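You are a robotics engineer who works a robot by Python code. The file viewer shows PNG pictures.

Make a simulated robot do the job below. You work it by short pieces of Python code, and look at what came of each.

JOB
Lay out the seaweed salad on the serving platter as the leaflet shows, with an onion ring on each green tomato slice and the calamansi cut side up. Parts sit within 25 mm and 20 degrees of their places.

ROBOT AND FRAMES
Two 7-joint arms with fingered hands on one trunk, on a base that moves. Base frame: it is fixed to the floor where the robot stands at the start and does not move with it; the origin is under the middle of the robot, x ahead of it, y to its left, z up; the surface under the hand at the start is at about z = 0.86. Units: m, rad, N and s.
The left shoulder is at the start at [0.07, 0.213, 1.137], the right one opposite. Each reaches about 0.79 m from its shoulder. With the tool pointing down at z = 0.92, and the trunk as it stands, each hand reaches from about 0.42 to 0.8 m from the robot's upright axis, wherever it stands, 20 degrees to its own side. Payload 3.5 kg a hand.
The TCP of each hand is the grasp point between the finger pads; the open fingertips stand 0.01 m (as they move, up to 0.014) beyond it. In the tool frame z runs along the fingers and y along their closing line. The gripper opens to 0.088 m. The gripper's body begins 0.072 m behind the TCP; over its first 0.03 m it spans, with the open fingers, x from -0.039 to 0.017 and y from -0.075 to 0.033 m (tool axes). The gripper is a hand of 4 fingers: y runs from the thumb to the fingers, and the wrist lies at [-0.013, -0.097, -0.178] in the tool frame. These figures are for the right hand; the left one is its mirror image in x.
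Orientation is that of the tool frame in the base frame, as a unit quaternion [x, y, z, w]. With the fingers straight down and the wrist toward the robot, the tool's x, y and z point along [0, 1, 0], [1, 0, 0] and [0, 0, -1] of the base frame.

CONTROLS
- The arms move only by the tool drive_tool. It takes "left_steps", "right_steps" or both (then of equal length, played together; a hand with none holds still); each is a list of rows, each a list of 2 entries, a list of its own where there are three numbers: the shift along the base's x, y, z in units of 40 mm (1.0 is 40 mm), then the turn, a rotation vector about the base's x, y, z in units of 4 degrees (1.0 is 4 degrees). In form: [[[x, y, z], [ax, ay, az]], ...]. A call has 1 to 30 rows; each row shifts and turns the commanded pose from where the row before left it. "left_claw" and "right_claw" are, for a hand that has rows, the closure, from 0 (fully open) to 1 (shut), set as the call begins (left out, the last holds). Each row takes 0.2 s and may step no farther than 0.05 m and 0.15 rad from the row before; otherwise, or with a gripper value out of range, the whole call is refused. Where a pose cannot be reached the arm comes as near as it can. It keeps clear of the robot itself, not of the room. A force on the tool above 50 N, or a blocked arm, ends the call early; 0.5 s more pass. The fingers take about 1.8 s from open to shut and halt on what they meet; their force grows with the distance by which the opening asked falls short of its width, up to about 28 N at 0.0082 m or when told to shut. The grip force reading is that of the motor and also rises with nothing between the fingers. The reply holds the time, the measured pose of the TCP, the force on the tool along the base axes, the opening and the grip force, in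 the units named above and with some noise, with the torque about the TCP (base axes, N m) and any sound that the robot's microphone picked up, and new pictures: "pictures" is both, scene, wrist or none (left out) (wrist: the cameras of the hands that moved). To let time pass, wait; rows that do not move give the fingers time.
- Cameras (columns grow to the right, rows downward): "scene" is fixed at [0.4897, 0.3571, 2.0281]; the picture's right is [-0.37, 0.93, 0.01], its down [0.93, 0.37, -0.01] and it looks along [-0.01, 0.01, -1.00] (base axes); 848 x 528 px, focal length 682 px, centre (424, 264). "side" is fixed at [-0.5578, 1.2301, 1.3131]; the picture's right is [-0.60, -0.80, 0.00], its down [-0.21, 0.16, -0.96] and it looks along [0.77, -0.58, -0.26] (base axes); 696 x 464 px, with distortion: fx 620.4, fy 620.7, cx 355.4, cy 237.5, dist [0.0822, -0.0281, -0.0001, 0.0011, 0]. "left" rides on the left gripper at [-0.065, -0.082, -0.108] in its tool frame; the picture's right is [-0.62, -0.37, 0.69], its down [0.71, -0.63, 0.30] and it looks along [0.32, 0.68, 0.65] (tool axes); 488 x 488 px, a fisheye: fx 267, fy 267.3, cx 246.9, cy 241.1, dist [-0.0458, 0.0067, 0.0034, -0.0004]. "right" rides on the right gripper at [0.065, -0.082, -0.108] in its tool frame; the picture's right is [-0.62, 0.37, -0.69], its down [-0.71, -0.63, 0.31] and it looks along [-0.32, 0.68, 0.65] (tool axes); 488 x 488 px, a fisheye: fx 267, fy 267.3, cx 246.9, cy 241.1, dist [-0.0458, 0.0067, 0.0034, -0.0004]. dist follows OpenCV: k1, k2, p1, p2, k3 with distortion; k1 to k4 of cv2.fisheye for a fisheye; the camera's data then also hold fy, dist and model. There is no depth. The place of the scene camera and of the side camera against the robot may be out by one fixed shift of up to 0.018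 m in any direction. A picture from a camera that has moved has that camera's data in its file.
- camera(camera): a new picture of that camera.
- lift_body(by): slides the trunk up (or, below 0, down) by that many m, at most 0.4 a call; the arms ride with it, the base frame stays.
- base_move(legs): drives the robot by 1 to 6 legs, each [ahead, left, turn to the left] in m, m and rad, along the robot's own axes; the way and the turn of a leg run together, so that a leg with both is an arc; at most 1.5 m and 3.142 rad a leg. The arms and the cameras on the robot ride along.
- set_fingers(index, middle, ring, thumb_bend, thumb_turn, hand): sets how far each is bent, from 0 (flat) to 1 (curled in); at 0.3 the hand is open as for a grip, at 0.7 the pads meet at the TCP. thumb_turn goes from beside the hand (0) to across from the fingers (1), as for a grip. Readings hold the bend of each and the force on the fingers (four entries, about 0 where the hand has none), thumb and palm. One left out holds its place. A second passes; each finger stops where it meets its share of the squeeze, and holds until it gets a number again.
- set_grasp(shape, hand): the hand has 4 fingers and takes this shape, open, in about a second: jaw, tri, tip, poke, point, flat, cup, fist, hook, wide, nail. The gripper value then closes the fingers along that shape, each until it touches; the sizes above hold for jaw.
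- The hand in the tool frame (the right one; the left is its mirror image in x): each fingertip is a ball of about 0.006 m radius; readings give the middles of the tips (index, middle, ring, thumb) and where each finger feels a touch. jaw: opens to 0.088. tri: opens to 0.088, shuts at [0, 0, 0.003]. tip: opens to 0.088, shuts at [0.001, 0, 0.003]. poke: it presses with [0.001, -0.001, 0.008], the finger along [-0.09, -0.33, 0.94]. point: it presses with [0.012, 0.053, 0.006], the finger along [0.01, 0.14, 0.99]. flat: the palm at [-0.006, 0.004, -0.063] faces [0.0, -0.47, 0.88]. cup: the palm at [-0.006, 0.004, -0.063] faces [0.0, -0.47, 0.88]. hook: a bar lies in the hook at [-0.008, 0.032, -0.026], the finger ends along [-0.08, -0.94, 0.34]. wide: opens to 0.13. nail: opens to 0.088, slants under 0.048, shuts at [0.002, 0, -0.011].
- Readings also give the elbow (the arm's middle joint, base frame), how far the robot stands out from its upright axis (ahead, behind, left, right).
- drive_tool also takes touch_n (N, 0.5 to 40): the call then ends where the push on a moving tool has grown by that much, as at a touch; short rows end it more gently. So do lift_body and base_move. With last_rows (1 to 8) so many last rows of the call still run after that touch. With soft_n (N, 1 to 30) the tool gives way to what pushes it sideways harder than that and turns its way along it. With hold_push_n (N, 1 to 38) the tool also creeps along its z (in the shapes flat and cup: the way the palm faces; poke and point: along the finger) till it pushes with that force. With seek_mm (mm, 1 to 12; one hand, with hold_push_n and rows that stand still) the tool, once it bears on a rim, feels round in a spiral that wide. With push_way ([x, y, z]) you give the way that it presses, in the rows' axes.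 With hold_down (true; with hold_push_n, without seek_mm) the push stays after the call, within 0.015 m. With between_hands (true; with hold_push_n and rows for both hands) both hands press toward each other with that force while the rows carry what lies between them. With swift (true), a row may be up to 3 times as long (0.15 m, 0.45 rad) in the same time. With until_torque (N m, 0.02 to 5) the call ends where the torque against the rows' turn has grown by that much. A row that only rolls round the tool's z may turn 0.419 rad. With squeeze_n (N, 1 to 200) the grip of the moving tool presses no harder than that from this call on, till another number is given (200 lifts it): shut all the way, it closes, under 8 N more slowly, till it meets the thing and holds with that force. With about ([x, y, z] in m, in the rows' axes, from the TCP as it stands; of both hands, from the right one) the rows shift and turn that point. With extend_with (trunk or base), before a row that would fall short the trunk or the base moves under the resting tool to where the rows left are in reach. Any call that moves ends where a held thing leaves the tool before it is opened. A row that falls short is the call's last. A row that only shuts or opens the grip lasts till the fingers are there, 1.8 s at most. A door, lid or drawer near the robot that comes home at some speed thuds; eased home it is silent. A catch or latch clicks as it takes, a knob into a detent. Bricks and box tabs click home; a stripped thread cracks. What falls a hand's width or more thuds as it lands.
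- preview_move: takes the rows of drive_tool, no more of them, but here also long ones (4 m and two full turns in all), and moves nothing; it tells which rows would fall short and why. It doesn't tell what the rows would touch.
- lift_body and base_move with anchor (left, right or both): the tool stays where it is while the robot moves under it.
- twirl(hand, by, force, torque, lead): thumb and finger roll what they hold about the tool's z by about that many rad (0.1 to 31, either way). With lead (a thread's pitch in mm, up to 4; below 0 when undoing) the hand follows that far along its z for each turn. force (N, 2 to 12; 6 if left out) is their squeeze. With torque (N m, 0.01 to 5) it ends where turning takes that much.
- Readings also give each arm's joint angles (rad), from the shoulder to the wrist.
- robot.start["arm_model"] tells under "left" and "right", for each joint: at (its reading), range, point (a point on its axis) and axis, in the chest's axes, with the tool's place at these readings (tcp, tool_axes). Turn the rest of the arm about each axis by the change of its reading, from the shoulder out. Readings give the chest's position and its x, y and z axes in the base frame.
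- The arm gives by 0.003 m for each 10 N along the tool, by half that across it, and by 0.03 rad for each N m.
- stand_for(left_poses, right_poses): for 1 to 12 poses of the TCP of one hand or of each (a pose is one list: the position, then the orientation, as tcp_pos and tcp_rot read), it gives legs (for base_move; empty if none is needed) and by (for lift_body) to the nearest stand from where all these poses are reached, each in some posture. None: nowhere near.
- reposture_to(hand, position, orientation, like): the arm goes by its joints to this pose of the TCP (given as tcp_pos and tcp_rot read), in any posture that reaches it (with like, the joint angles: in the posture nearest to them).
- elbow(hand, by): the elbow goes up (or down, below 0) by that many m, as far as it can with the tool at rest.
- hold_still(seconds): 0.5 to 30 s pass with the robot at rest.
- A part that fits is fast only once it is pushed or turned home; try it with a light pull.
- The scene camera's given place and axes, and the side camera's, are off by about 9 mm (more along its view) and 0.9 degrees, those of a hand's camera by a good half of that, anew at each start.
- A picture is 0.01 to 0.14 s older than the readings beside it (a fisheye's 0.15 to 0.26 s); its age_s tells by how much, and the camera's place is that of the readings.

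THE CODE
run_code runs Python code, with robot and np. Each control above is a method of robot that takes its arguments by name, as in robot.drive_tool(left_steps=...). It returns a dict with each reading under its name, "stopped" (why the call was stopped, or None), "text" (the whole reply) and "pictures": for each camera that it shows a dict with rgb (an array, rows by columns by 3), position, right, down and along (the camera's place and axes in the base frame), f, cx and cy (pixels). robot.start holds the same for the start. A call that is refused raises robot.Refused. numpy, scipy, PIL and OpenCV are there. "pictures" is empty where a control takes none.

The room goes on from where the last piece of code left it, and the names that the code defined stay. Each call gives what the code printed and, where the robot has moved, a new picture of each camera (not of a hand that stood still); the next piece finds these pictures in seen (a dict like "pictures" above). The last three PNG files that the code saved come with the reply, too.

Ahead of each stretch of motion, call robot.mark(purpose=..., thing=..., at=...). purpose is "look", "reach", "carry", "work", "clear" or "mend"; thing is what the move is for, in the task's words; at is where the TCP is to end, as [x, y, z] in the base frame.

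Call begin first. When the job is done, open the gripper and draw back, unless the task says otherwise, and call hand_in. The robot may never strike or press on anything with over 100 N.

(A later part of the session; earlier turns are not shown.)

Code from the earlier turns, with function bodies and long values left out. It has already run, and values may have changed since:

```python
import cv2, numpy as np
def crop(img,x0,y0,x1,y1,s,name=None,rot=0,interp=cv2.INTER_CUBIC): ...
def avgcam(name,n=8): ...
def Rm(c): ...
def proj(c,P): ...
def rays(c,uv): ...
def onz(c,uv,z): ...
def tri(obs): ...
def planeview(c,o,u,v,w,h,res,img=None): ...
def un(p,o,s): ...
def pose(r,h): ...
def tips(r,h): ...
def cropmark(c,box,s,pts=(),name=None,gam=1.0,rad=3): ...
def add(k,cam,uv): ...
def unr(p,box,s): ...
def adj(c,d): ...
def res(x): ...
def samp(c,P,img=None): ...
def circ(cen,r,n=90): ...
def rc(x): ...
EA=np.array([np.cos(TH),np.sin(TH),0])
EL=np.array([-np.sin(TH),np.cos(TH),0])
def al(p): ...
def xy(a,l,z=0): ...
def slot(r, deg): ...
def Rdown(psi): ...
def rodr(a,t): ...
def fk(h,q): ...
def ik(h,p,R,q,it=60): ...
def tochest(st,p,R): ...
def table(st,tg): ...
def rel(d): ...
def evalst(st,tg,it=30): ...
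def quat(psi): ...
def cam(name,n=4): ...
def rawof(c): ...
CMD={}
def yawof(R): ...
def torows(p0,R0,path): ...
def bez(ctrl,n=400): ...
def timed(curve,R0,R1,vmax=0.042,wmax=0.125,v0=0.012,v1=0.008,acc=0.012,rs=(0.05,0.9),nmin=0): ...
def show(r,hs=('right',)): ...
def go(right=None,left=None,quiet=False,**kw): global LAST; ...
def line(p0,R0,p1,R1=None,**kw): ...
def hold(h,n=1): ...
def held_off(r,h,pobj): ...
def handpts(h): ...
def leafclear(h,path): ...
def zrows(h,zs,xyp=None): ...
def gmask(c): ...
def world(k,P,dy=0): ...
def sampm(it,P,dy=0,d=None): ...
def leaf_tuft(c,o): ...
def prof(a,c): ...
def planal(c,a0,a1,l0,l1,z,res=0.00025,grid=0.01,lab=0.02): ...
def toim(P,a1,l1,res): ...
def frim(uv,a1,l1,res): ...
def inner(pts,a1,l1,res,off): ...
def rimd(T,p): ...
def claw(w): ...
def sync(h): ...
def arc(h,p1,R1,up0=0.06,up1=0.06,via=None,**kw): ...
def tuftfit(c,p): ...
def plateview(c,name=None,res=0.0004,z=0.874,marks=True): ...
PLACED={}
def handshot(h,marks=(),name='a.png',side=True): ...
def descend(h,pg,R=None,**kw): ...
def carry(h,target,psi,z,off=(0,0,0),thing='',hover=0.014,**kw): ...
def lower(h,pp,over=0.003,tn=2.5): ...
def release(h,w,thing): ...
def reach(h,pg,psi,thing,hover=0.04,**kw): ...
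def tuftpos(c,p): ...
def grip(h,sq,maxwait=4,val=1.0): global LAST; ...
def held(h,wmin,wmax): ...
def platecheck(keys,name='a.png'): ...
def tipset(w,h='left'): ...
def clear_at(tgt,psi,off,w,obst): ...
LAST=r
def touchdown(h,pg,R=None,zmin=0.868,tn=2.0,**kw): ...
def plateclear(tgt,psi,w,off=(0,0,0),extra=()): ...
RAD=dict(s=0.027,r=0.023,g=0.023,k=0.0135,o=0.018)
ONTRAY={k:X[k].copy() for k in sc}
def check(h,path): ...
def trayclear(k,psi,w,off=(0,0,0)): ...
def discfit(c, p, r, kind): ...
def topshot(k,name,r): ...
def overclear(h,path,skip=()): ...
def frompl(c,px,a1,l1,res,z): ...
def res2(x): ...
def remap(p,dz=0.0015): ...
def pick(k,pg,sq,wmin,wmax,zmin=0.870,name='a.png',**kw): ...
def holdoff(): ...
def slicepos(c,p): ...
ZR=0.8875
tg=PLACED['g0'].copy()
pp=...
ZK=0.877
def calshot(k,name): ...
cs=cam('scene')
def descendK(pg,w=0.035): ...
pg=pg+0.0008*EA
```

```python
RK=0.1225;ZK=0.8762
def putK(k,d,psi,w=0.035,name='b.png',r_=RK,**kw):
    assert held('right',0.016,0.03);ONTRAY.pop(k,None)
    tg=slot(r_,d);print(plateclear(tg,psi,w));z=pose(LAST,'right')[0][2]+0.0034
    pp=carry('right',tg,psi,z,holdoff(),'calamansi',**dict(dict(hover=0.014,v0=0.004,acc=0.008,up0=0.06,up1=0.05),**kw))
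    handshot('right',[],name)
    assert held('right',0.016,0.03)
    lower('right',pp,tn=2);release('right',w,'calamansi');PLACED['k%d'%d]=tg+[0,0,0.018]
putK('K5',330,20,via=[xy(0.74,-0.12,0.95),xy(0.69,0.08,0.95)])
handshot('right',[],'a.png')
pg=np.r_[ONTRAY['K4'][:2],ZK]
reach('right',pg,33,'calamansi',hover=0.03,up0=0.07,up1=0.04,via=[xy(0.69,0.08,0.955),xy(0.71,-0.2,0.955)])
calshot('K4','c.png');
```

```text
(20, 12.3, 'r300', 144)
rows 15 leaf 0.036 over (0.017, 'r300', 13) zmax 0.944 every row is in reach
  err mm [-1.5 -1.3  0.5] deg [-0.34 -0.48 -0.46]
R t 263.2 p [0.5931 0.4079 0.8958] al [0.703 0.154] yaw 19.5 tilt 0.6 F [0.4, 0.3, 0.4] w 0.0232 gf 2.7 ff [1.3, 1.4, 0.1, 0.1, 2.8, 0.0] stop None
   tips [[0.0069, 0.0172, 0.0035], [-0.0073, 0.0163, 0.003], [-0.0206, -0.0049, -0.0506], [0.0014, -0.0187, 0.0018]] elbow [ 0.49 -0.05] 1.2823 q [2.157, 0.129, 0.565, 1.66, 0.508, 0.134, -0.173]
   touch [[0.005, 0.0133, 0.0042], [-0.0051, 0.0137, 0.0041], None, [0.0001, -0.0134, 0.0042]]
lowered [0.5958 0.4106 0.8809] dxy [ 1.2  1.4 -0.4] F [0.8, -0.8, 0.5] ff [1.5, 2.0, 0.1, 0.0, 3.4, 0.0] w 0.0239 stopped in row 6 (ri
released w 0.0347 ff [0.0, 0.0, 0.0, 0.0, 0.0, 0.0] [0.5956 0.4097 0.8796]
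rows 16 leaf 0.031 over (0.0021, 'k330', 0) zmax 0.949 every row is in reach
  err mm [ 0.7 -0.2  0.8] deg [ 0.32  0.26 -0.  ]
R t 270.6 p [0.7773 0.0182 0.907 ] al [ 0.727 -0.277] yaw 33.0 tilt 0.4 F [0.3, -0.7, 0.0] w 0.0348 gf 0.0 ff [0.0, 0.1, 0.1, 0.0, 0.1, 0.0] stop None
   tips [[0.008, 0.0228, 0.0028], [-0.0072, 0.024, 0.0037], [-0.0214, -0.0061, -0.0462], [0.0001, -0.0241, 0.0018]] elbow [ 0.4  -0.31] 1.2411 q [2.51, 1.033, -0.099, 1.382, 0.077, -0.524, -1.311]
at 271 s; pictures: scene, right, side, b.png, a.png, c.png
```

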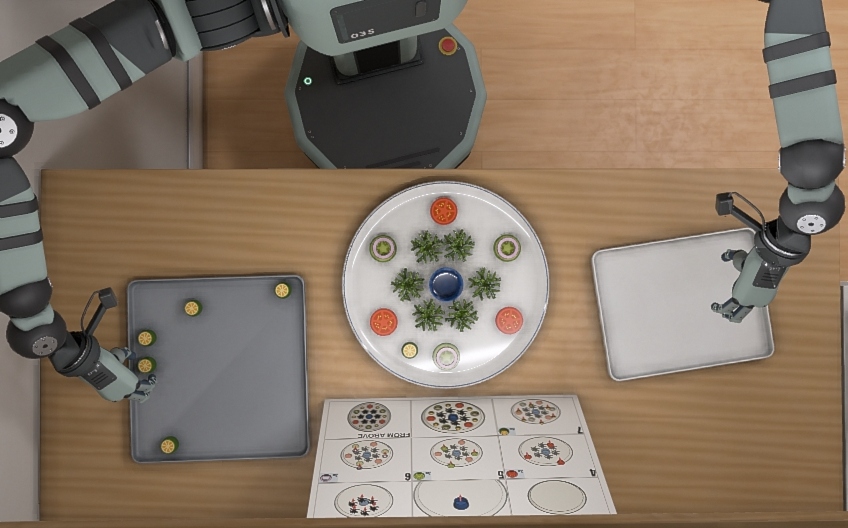

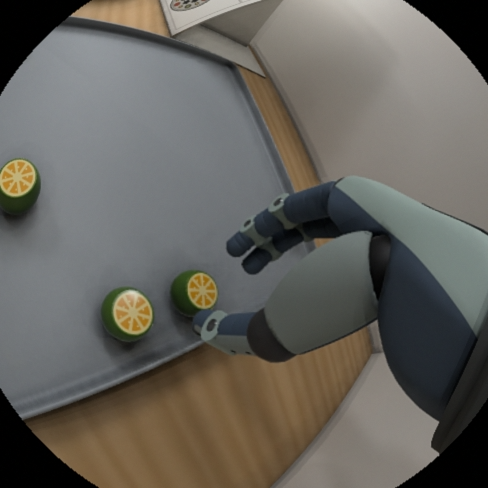

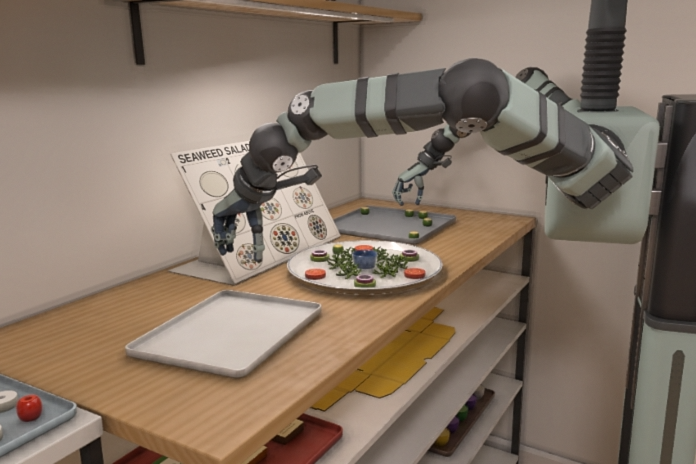

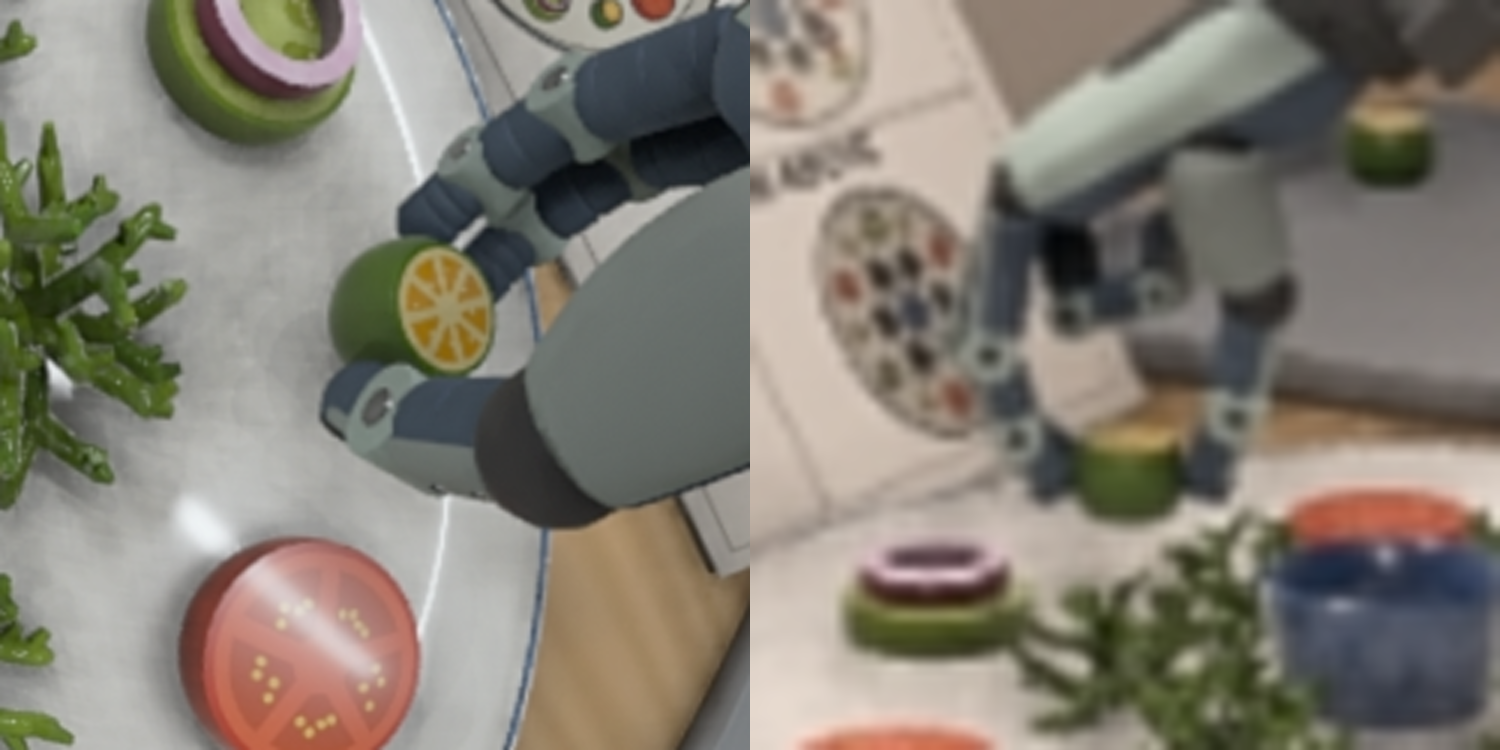

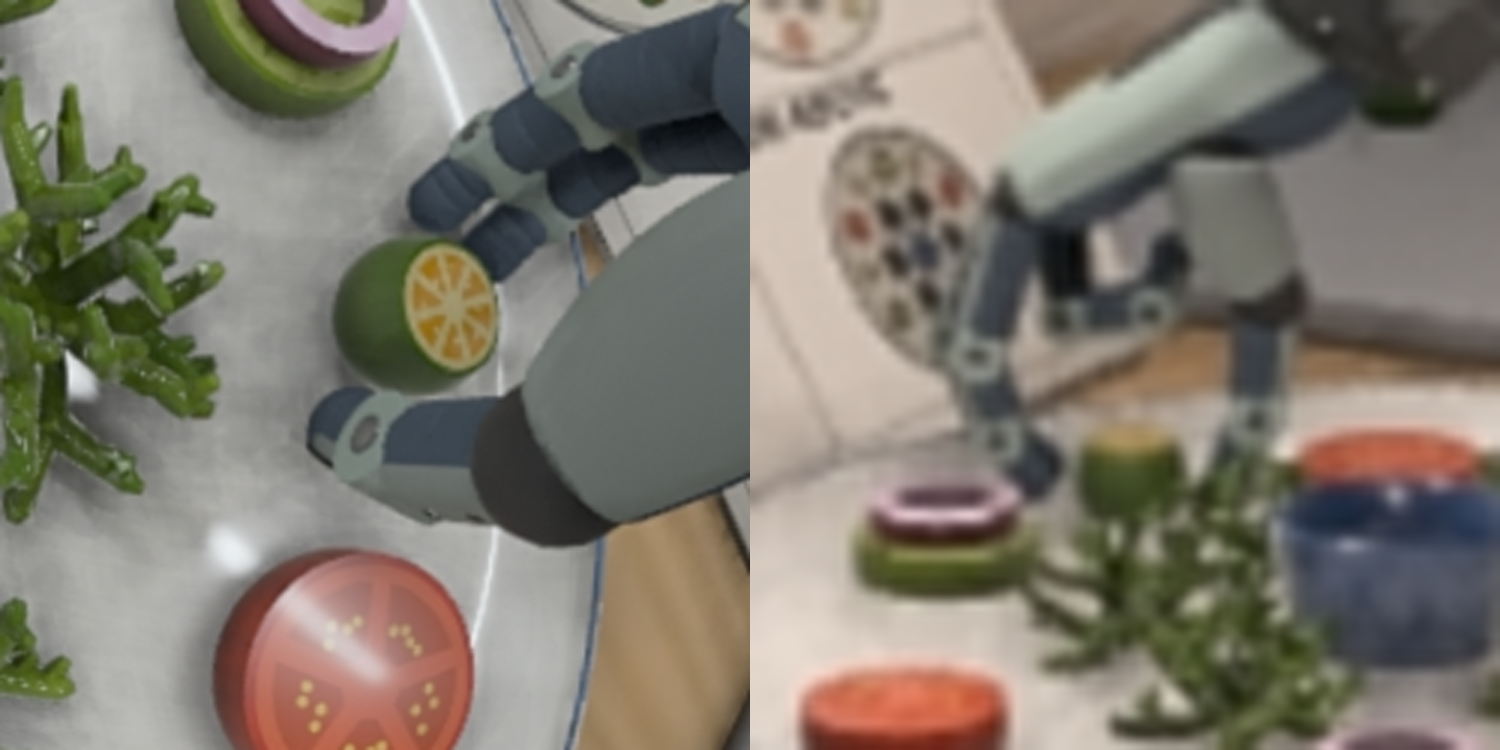

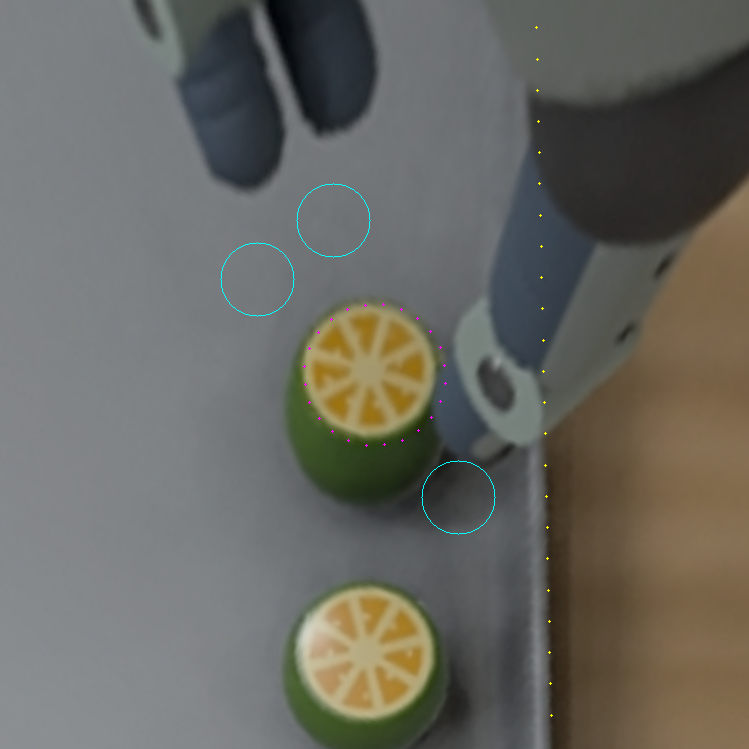

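```python
for ps in (10,20,30,40,50): print(plateclear(slot(RK,90),ps,0.035))
descendK(pg+0.0005*EL,0.035); grip('right',3); putK('K4',90,30,up1=0.08)
plateview(cam('scene'),'a.png')
```

```text
(10, 10.5, 'r60', 135)
(20, 10.2, 'g120', 139)
(30, 10.8, 'g120', 141)
(40, 12.5, 'g120', 144)
(50, 11.7, 's90', 145)
down [0.774  0.0201 0.8767] err [-2.4  1.3  0.5] F [-0.6, 0.2, 0.7] ff [0.0, 0.1, 0.1, 0.0, 0.0, 0.1] w 0.0348 None
R t 273.0 p [0.7745 0.0201 0.8763] al [ 0.725 -0.274] yaw 33.0 tilt 0.5 F [0.0, -0.4, 0.7] w 0.0222 gf 2.5 ff [1.1, 1.4, 0.1, 0.0, 2.7, 0.0] stop None
   tips [[0.0068, 0.0164, 0.0037], [-0.0068, 0.0171, 0.003], [-0.0213, -0.0059, -0.0476], [-0.0003, -0.0192, 0.0032]] elbow [ 0.41 -0.31] 1.2236 q [2.398, 1.054, -0.054, 1.365, 0.024, -0.483, -1.316]
   waits 0 touch [[0.005, 0.0115, 0.0021], [-0.0065, 0.0126, 0.0035], None, [-0.0001, -0.0137, 0.003]]
(30, 10.8, 'g120', 141)
rows 22 leaf 0.099 over (0.0071, 'K3', 2) zmax 0.964 every row is in reach
  err mm [ 1.7 -0.8  1.5] deg [-0.15 -0.07  0.24]
R t 278.6 p [0.4289 0.5389 0.8952] al [0.601 0.337] yaw 30.2 tilt 0.2 F [0.0, 0.0, 0.1] w 0.0223 gf 2.7 ff [0.7, 2.2, 0.0, 0.0, 2.8, 0.0] stop None
   tips [[0.0081, 0.0167, 0.0038], [-0.0068, 0.0171, 0.003], [-0.0208, -0.0047, -0.0507], [-0.0011, -0.0184, 0.0031]] elbow [0.45 0.07] 1.2516 q [2.056, -0.265, 0.867, 1.436, 0.726, 0.082, -0.079]
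   touch [[0.0041, 0.013, 0.0029], [-0.0058, 0.014, 0.0033], None, [-0.0013, -0.0144, 0.0042]]
lowered [0.427  0.5412 0.8796] dxy [-0.2  1.5 -0.1] F [-0.4, -0.5, -0.4] ff [0.9, 2.0, 0.1, 0.0, 2.7, 0.1] w 0.0233 stopped in row 6 (ri
released w 0.0337 ff [0.1, 0.0, 0.0, 0.0, 0.1, 0.1] [0.4266 0.5408 0.8802]
at 282 s; pictures: scene, right, side, b.png, a.png
```

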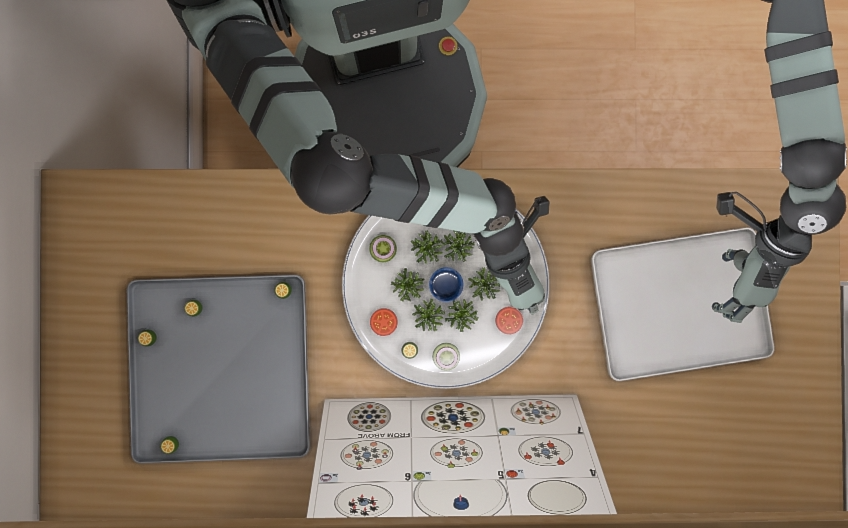

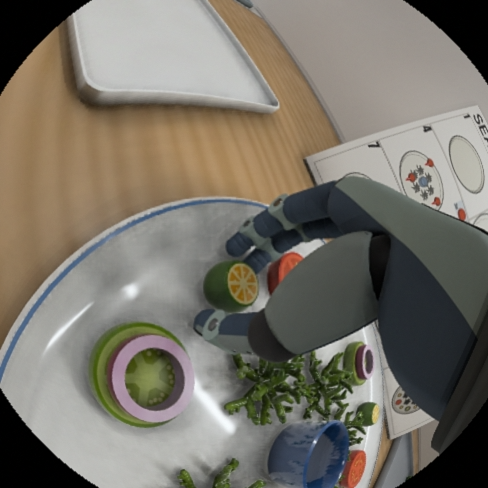

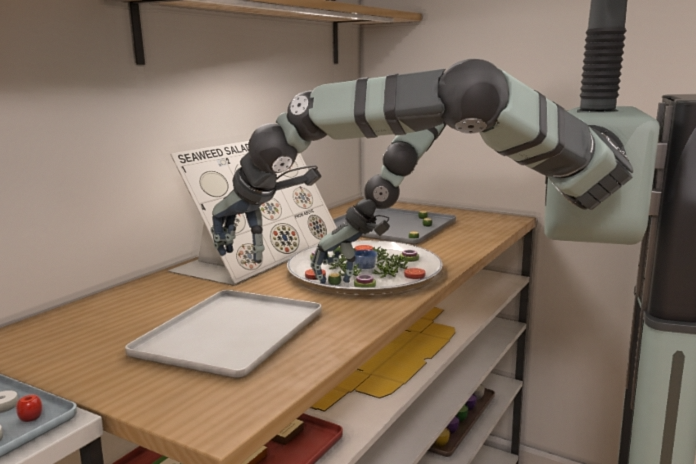

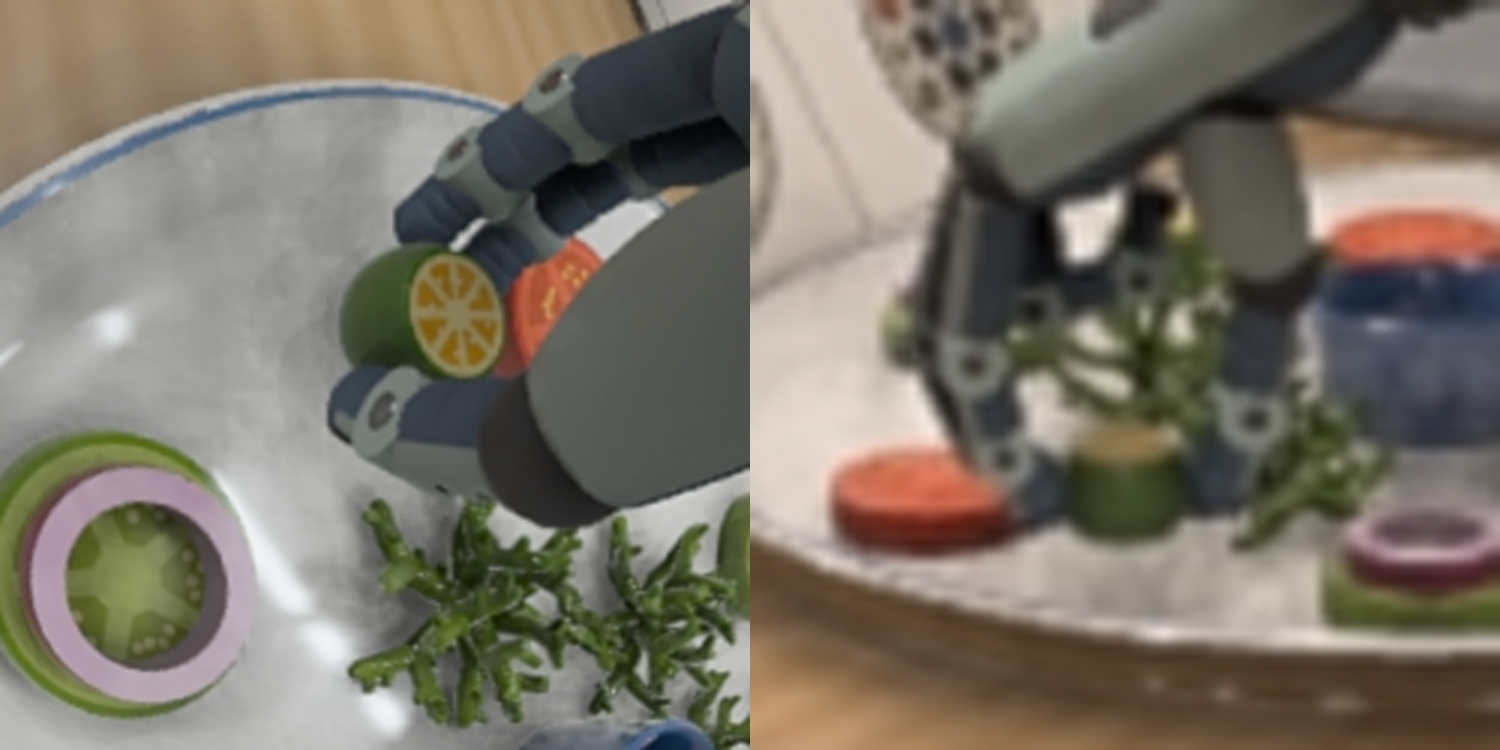

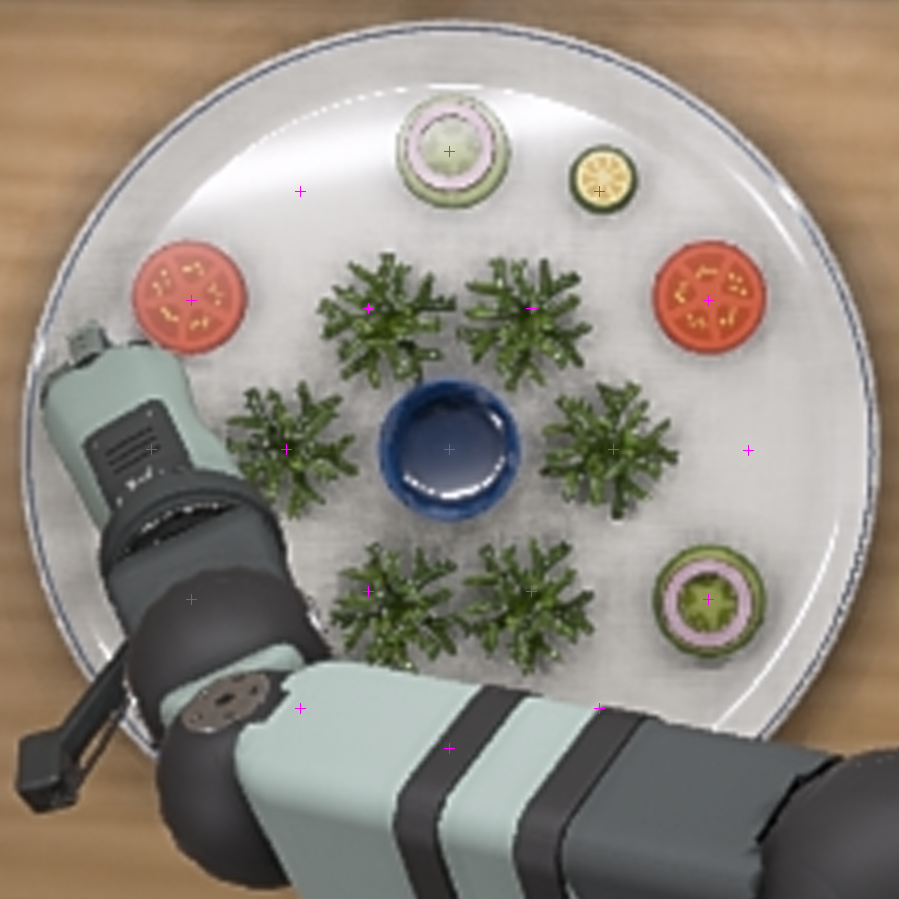

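```python
print([trayclear('K3',ps,0.035) for ps in (0,10,20,30,40,50,60)])
print([plateclear(slot(RK,30),ps,0.035) for ps in (20,30,40,50,60,70,80,90)])
print(al(ONTRAY['K3']),al(slot(RK,30)))
pg=np.r_[ONTRAY['K3'][:2],ZK]
sync('right')
for ps in (20,30,40,45):
    path=arc('right',pg+[0,0,0.03],Rdown(rel(ps)),up0=0.085,up1=0.04,v0=0.008)
    try: check('right',path)
    except AssertionError: print('fail',ps)
```

```text
[(0, 14.5, 'rim'), (10, 18.4, 'rim'), (20, 14.5, 'rim'), (30, 10.7, 'rim'), (40, 7.3, 'rim'), (50, 4.4, 'rim'), (60, 1.9, 'rim')]
[(20, 10.7, 's30', 147), (30, 9.9, 's30', 146), (40, 10.2, 's30', 147), (50, 11.5, 's30', 147), (60, 13.8, 's30', 146), (70, 16.8, 's30', 145), (80, 14.5, 'g0', 144), (90, 12.7, 'g0', 141)]
[ 0.68134801 -0.27634696] [0.70491668 0.27663868]
rows 21 leaf 0.121 over (0.0017, 'k90', 0) zmax 0.958 every row is in reach
rows 21 leaf 0.12 over (0.0017, 'k90', 0) zmax 0.958 every row is in reach
rows 21 leaf 0.119 over (0.0017, 'k90', 0) zmax 0.958 every row is in reach
rows 21 leaf 0.119 over (0.0017, 'k90', 0) zmax 0.958 every row is in reach
at 282 s; pictures: scene, side
```

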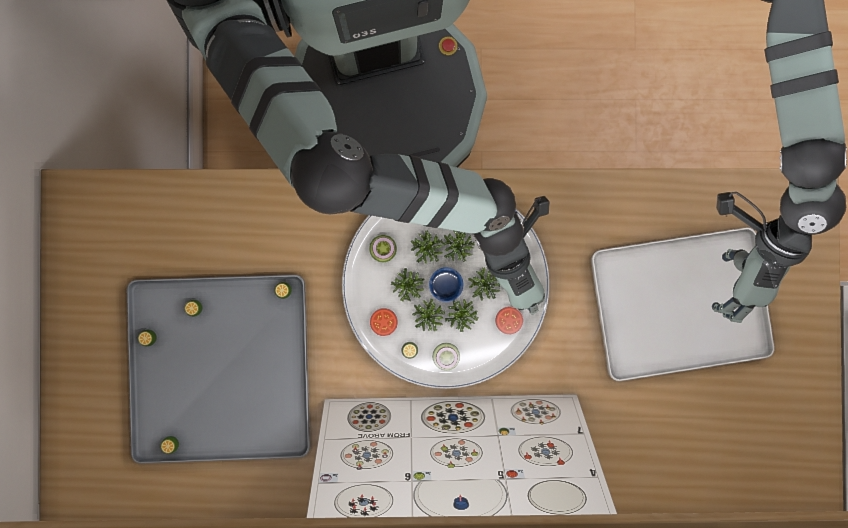

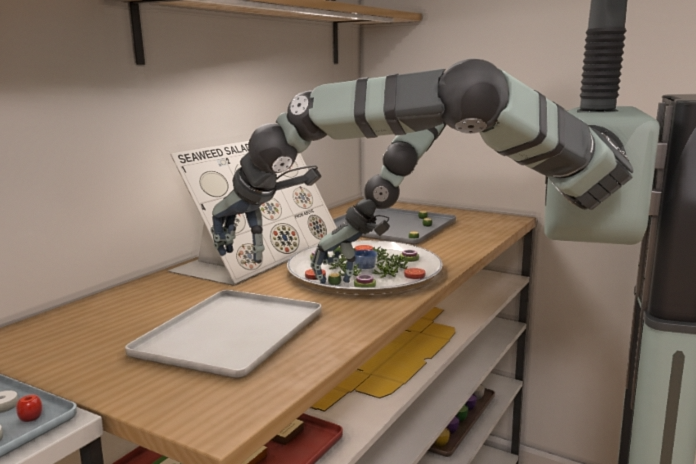

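```python
reach('right',pg,30,'calamansi',hover=0.03,up0=0.09,up1=0.04)
calshot('K3','c.png'); plateview(cam('scene'),'a.png')
```

```text
rows 21 leaf 0.122 over (0.0017, 'k90', 0) zmax 0.962 every row is in reach
  err mm [ 0.8 -1.  -0.8] deg [-0.   -0.    0.24]
R t 286.9 p [7.361e-01 6.000e-04 9.054e-01] al [ 0.682 -0.278] yaw 30.2 tilt 0.0 F [0.0, -0.7, -0.6] w 0.0339 gf 0.0 ff [0.0, 0.0, 0.0, 0.0, 0.0, 0.0] stop None
   tips [[0.0084, 0.0235, 0.0023], [-0.0072, 0.0229, 0.0041], [-0.0205, -0.0059, -0.0469], [0.0006, -0.0242, 0.0019]] elbow [ 0.34 -0.37] 1.153 q [2.599, 1.518, 0.499, 1.531, 0.895, -0.213, -1.784]
at 287 s; pictures: scene, right, side, c.png, a.png
```

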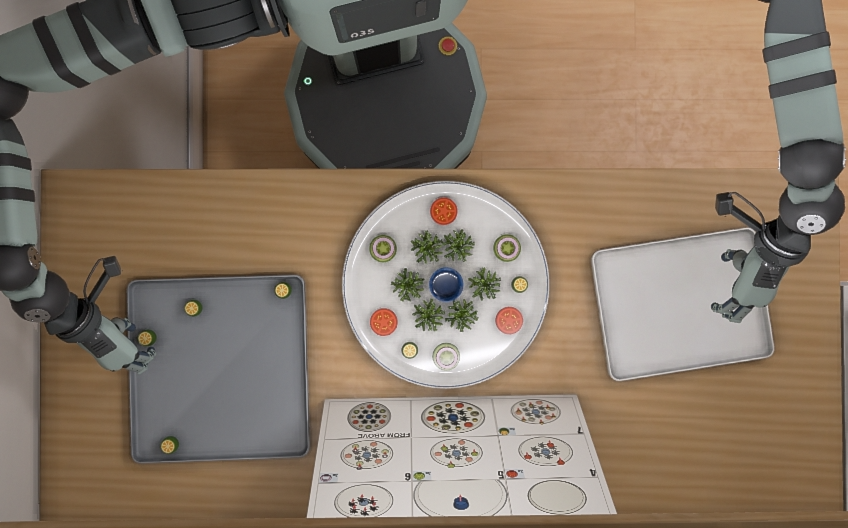

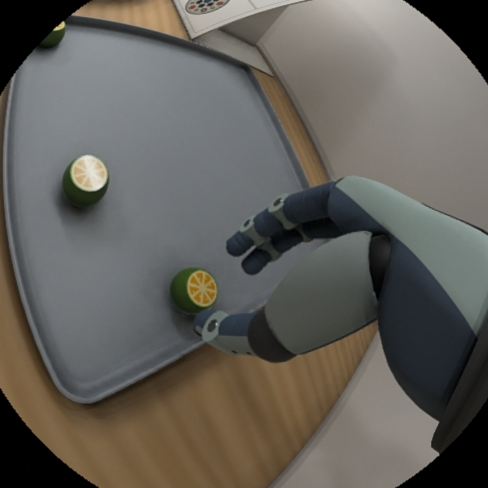

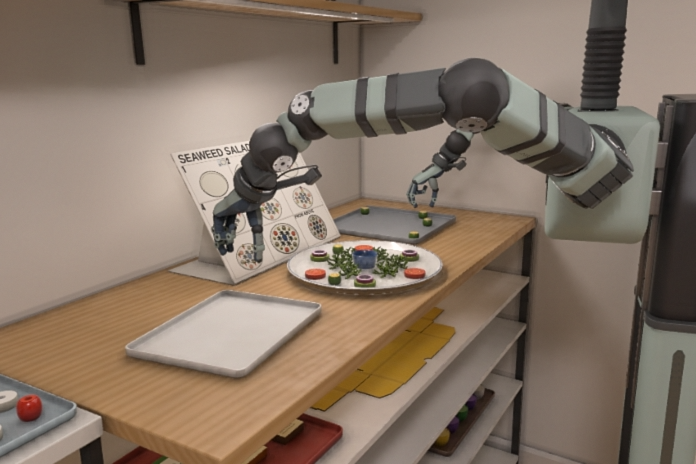

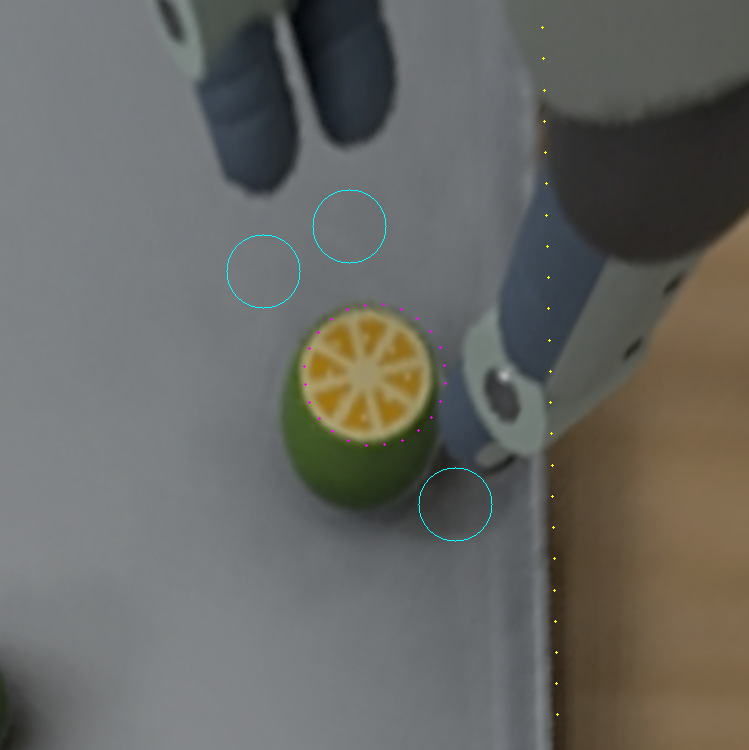

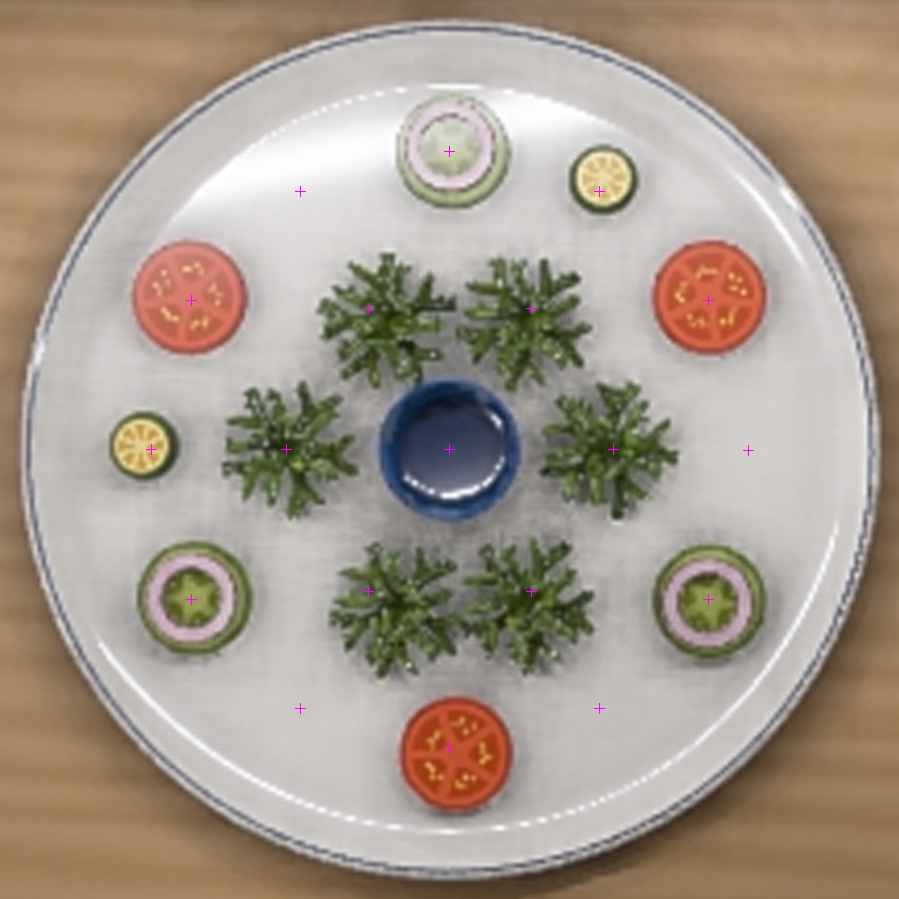

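```python
descendK(pg+0.0010*EL,0.035); grip('right',3)
tg=slot(RK,30)
for ps in (50,60,70):
  for via in (None,[xy(0.67,-0.15,0.965),xy(0.67,0.2,0.965)]):
    path=arc('right',np.r_[tg[:2],0.894],Rdown(rel(ps)),up0=0.06,up1=0.075,via=via,v0=0.004,acc=0.008)
    try: check('right',path)
    except AssertionError: print('fail',ps)
```

```text
down [0.7348 0.0022 0.8756] err [-0.1 -0.3 -0.6] F [0.6, -0.8, -0.5] ff [0.1, 0.0, 0.1, 0.0, 0.0, 0.0] w 0.0339 None
R t 289.3 p [0.7353 0.0022 0.8755] al [ 0.682 -0.276] yaw 30.2 tilt 0.0 F [0.1, -0.5, 0.7] w 0.0233 gf 3.0 ff [1.1, 2.1, 0.1, 0.0, 3.1, 0.0] stop None
   tips [[0.0075, 0.0184, 0.0031], [-0.007, 0.0169, 0.0032], [-0.0218, -0.0064, -0.0479], [0.0001, -0.0191, 0.0025]] elbow [ 0.34 -0.37] 1.1512 q [2.52, 1.508, 0.452, 1.538, 0.768, -0.213, -1.765]
   waits 0 touch [[0.0056, 0.0122, 0.0031], [-0.0048, 0.0122, 0.0012], None, [-0.0005, -0.0147, 0.0039]]
rows 20 leaf 0.039 over (-0.0171, 'K3', 0) zmax 0.960 every row is in reach
fail 50
rows 20 leaf 0.039 over (-0.0171, 'K3', 0) zmax 0.958 every row is in reach
fail 50
rows 20 leaf 0.042 over (-0.0171, 'K3', 0) zmax 0.960 every row is in reach
fail 60
rows 20 leaf 0.042 over (-0.0171, 'K3', 0) zmax 0.958 every row is in reach
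fail 60
rows 20 leaf 0.047 over (-0.0171, 'K3', 0) zmax 0.960 every row is in reach
fail 70
rows 20 leaf 0.047 over (-0.0171, 'K3', 0) zmax 0.958 every row is in reach
fail 70
at 289 s; pictures: scene, right, side
```

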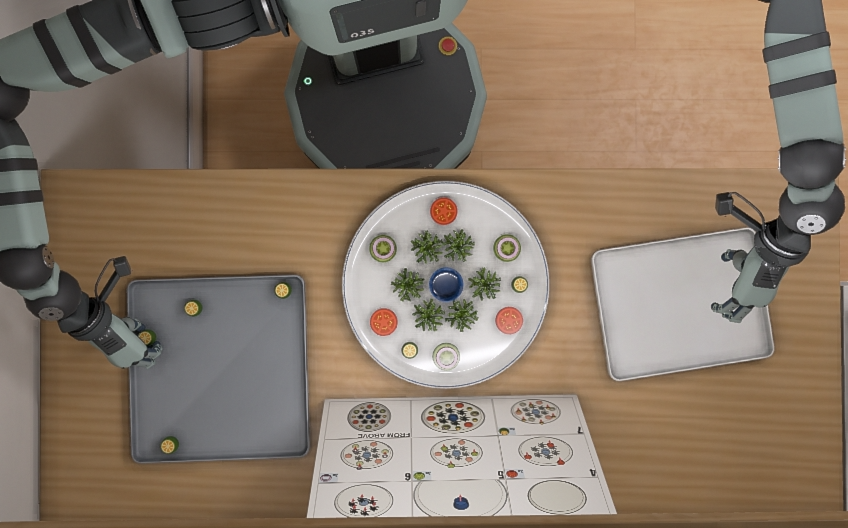

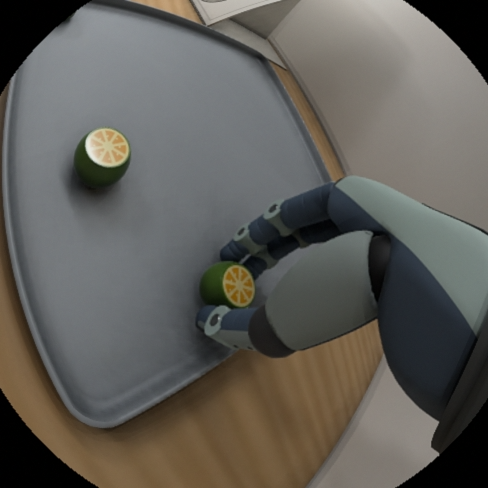

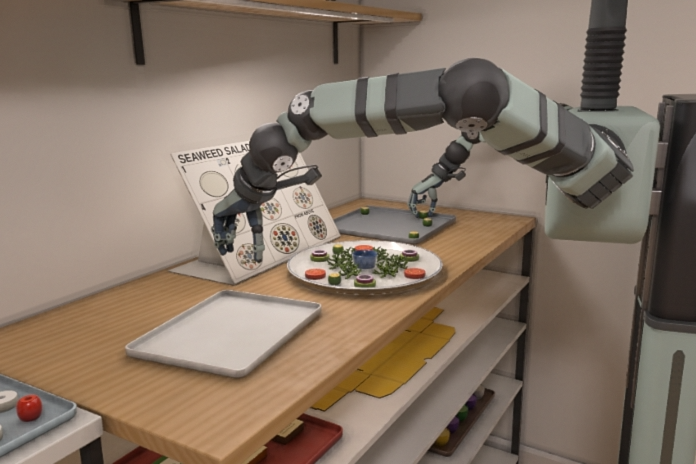

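```python
putK('K3',30,60,up1=0.075)
print([trayclear('K2',ps,0.035) for ps in (0,10,20,30,40,50,60)])
print([plateclear(slot(RK,150),ps,0.035) for ps in (20,30,40,50,60,70,80,90)])
```

```text
(60, 13.8, 's30', 146)
rows 20 leaf 0.042 over (0.0148, 's30', 17) zmax 0.959 every row is in reach
  err mm [0.6 1.3 0.6] deg [ 0.11 -0.12 -0.22]
R t 294.3 p [0.5488 0.524  0.8935] al [0.706 0.278] yaw 59.8 tilt 0.2 F [-0.1, -0.3, -0.1] w 0.0213 gf 3.4 ff [1.0, 1.6, 0.0, 0.0, 2.6, 0.0] stop None
   tips [[0.0072, 0.0153, 0.0027], [-0.0081, 0.0169, 0.0042], [-0.021, -0.0046, -0.0502], [-0.0007, -0.0193, 0.0018]] elbow [ 0.51 -0.03] 1.2036 q [1.852, 0.096, 0.915, 1.182, 0.449, -0.208, -1.035]
   touch [[0.0052, 0.0116, 0.0029], [-0.0058, 0.0131, 0.0029], None, [-0.0013, -0.0143, 0.0044]]
lowered [0.5468 0.5232 0.879 ] dxy [-1.4  0.5  0.1] F [0.1, 0.2, 0.1] ff [1.1, 1.7, 0.0, 0.0, 2.7, 0.0] w 0.0217 stopped in row 6 (ri
released w 0.0338 ff [0.0, 0.0, 0.0, 0.1, 0.0, 0.1] [0.5466 0.5214 0.8785]
[(0, 16.6, 'rim'), (10, 16.8, 'rim'), (20, 17.8, 'rim'), (30, 19.5, 'rim'), (40, 21.8, 'rim'), (50, 24.6, 'rim'), (60, 27.9, 'rim')]
[(20, 8.6, 'g120', 139), (30, 8.7, 'g120', 136), (40, 10.0, 'g120', 132), (50, 8.8, 'g120', 129), (60, 8.5, 'g120', 132), (70, 9.5, 'g120', 135), (80, 11.5, 'g120', 139), (90, 11.8, 's150', 141)]
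at 298 s; pictures: scene, right, side, b.png
```

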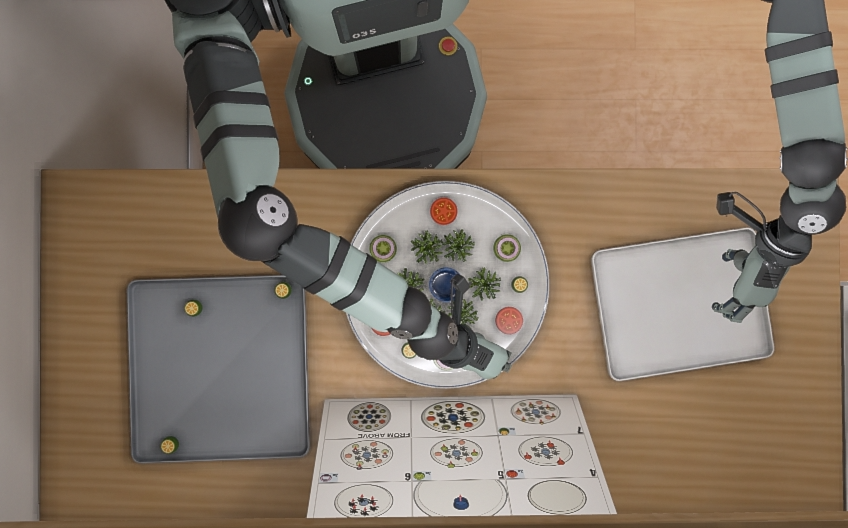

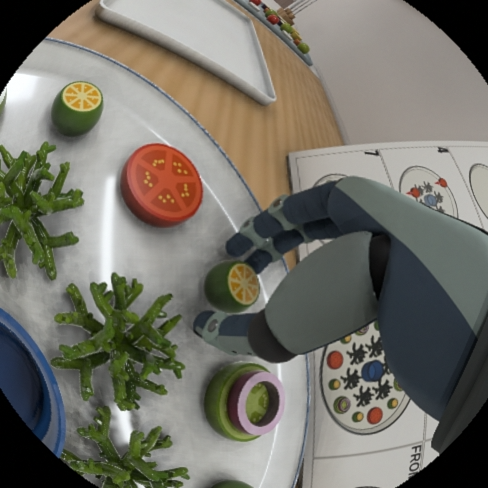

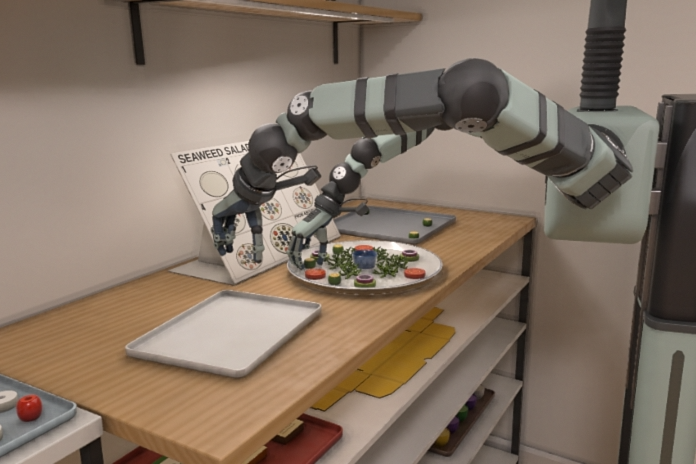

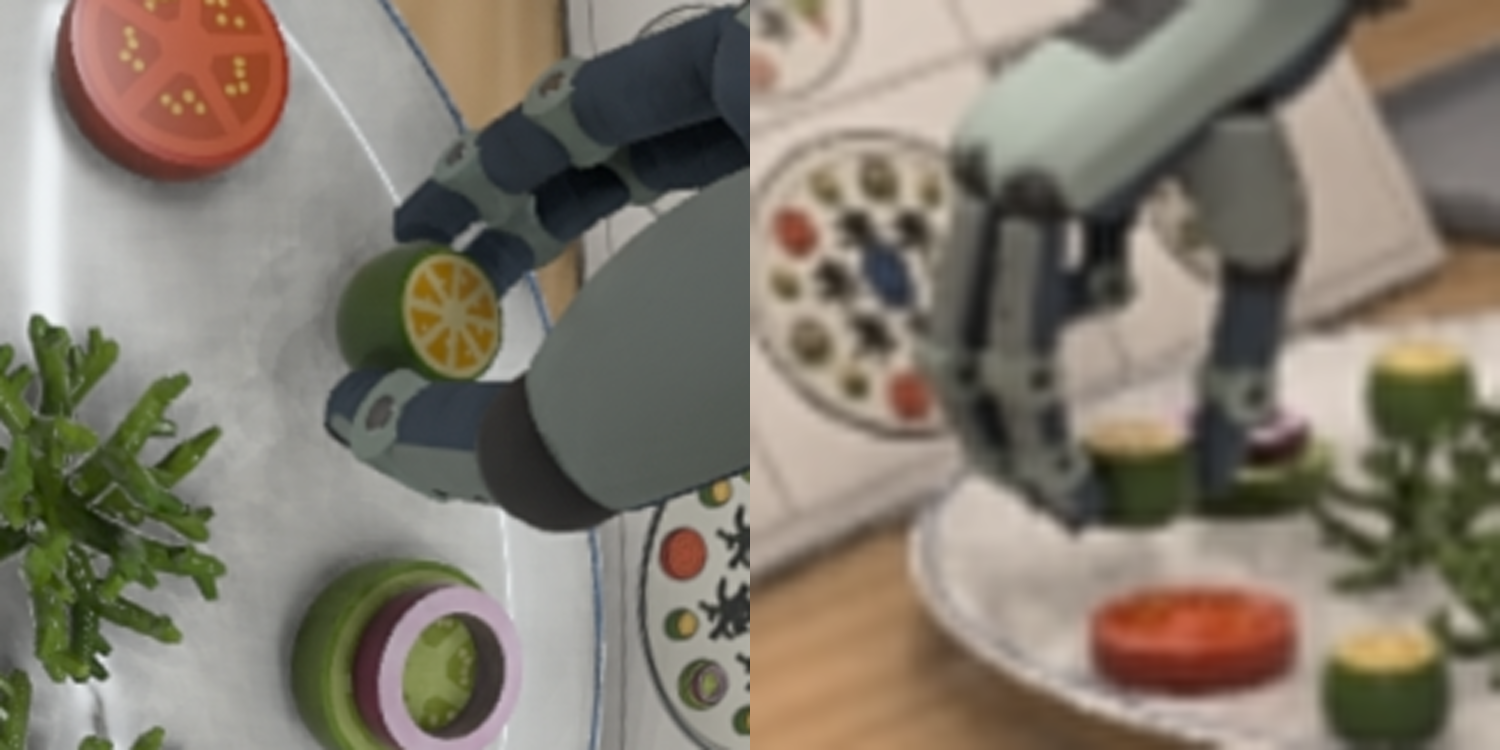

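```python
pg=np.r_[ONTRAY['K2'][:2],ZK]
reach('right',pg,45,'calamansi',hover=0.03,up0=0.085,up1=0.04)
calshot('K2','c.png'); plateview(cam('scene'),'a.png')
```

```text
rows 18 leaf 0.04 over (0.0007, 'k30', 1) zmax 0.956 every row is in reach
Traceback (most recent call last):
  File "code72", line 2, in <module>
    reach('right',pg,45,'calamansi',hover=0.03,up0=0.085,up1=0.04)
    ~~~~~^^^^^^^^^^^^^^^^^^^^^^^^^^^^^^^^^^^^^^^^^^^^^^^^^^^^^^^^^
  File "code30", line 14, in reach
    path=arc(h,pg+[0,0,hover],Rdown(rel(psi)),**dict(dict(up0=0.085,up1=0.04,v0=0.008),**kw));check(h,path)
                                                                                              ~~~~~^^^^^^^^
  File "code44", line 18, in check
    print('rows',len(path),'leaf',lc,'over',oc,'zmax %.3f'%max(p[2] for p,R in path),t); assert t.startswith('every') and lc>0.012 and oc[0]>0.001
                                                                                                ^^^^^^^^^^^^^^^^^^^^^^^^^^^^^^^^^^^^^^^^^^^^^^^^^^
AssertionError
at 298 s; pictures: scene, side
```

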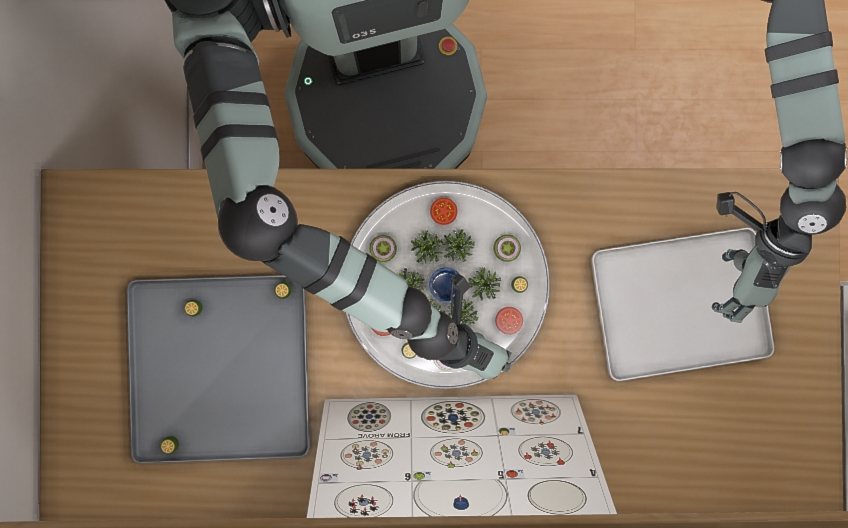

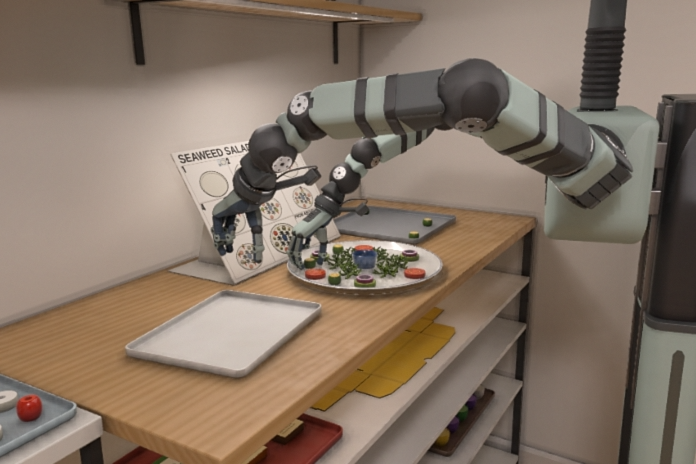

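```python
def viaup(p1,top,f0=0.0,f1=0.8):
    p0=CMD['right'][0];p1=np.asarray(p1,float)
    return [np.r_[((1-f0)*p0+f0*p1)[:2],top],np.r_[((1-f1)*p0+f1*p1)[:2],top]]
sync('right')
reach('right',pg,45,'calamansi',hover=0.03,up0=0.075,up1=0.04,via=viaup(pg,0.965,0.05,0.8))
calshot('K2','c.png'); plateview(cam('scene'),'a.png')
```

```text
rows 18 leaf 0.04 over (0.0014, 'k30', 1) zmax 0.956 every row is in reach
  err mm [-0.6 -0.4  1.6] deg [0.05 0.22 0.31]
R t 302.3 p [0.6615 0.0533 0.9078] al [ 0.633 -0.201] yaw 45.3 tilt 0.2 F [-0.6, -0.4, -0.2] w 0.0338 gf 0.1 ff [0.0, 0.1, 0.0, 0.0, 0.0, 0.0] stop None
   tips [[0.0079, 0.022, 0.0044], [-0.0083, 0.0235, 0.0029], [-0.0209, -0.006, -0.0472], [-0.0007, -0.0241, 0.0029]] elbow [ 0.32 -0.37] 1.1281 q [2.712, 1.614, 0.497, 1.81, 1.028, -0.18, -1.848]
at 302 s; pictures: scene, right, side, c.png, a.png
```

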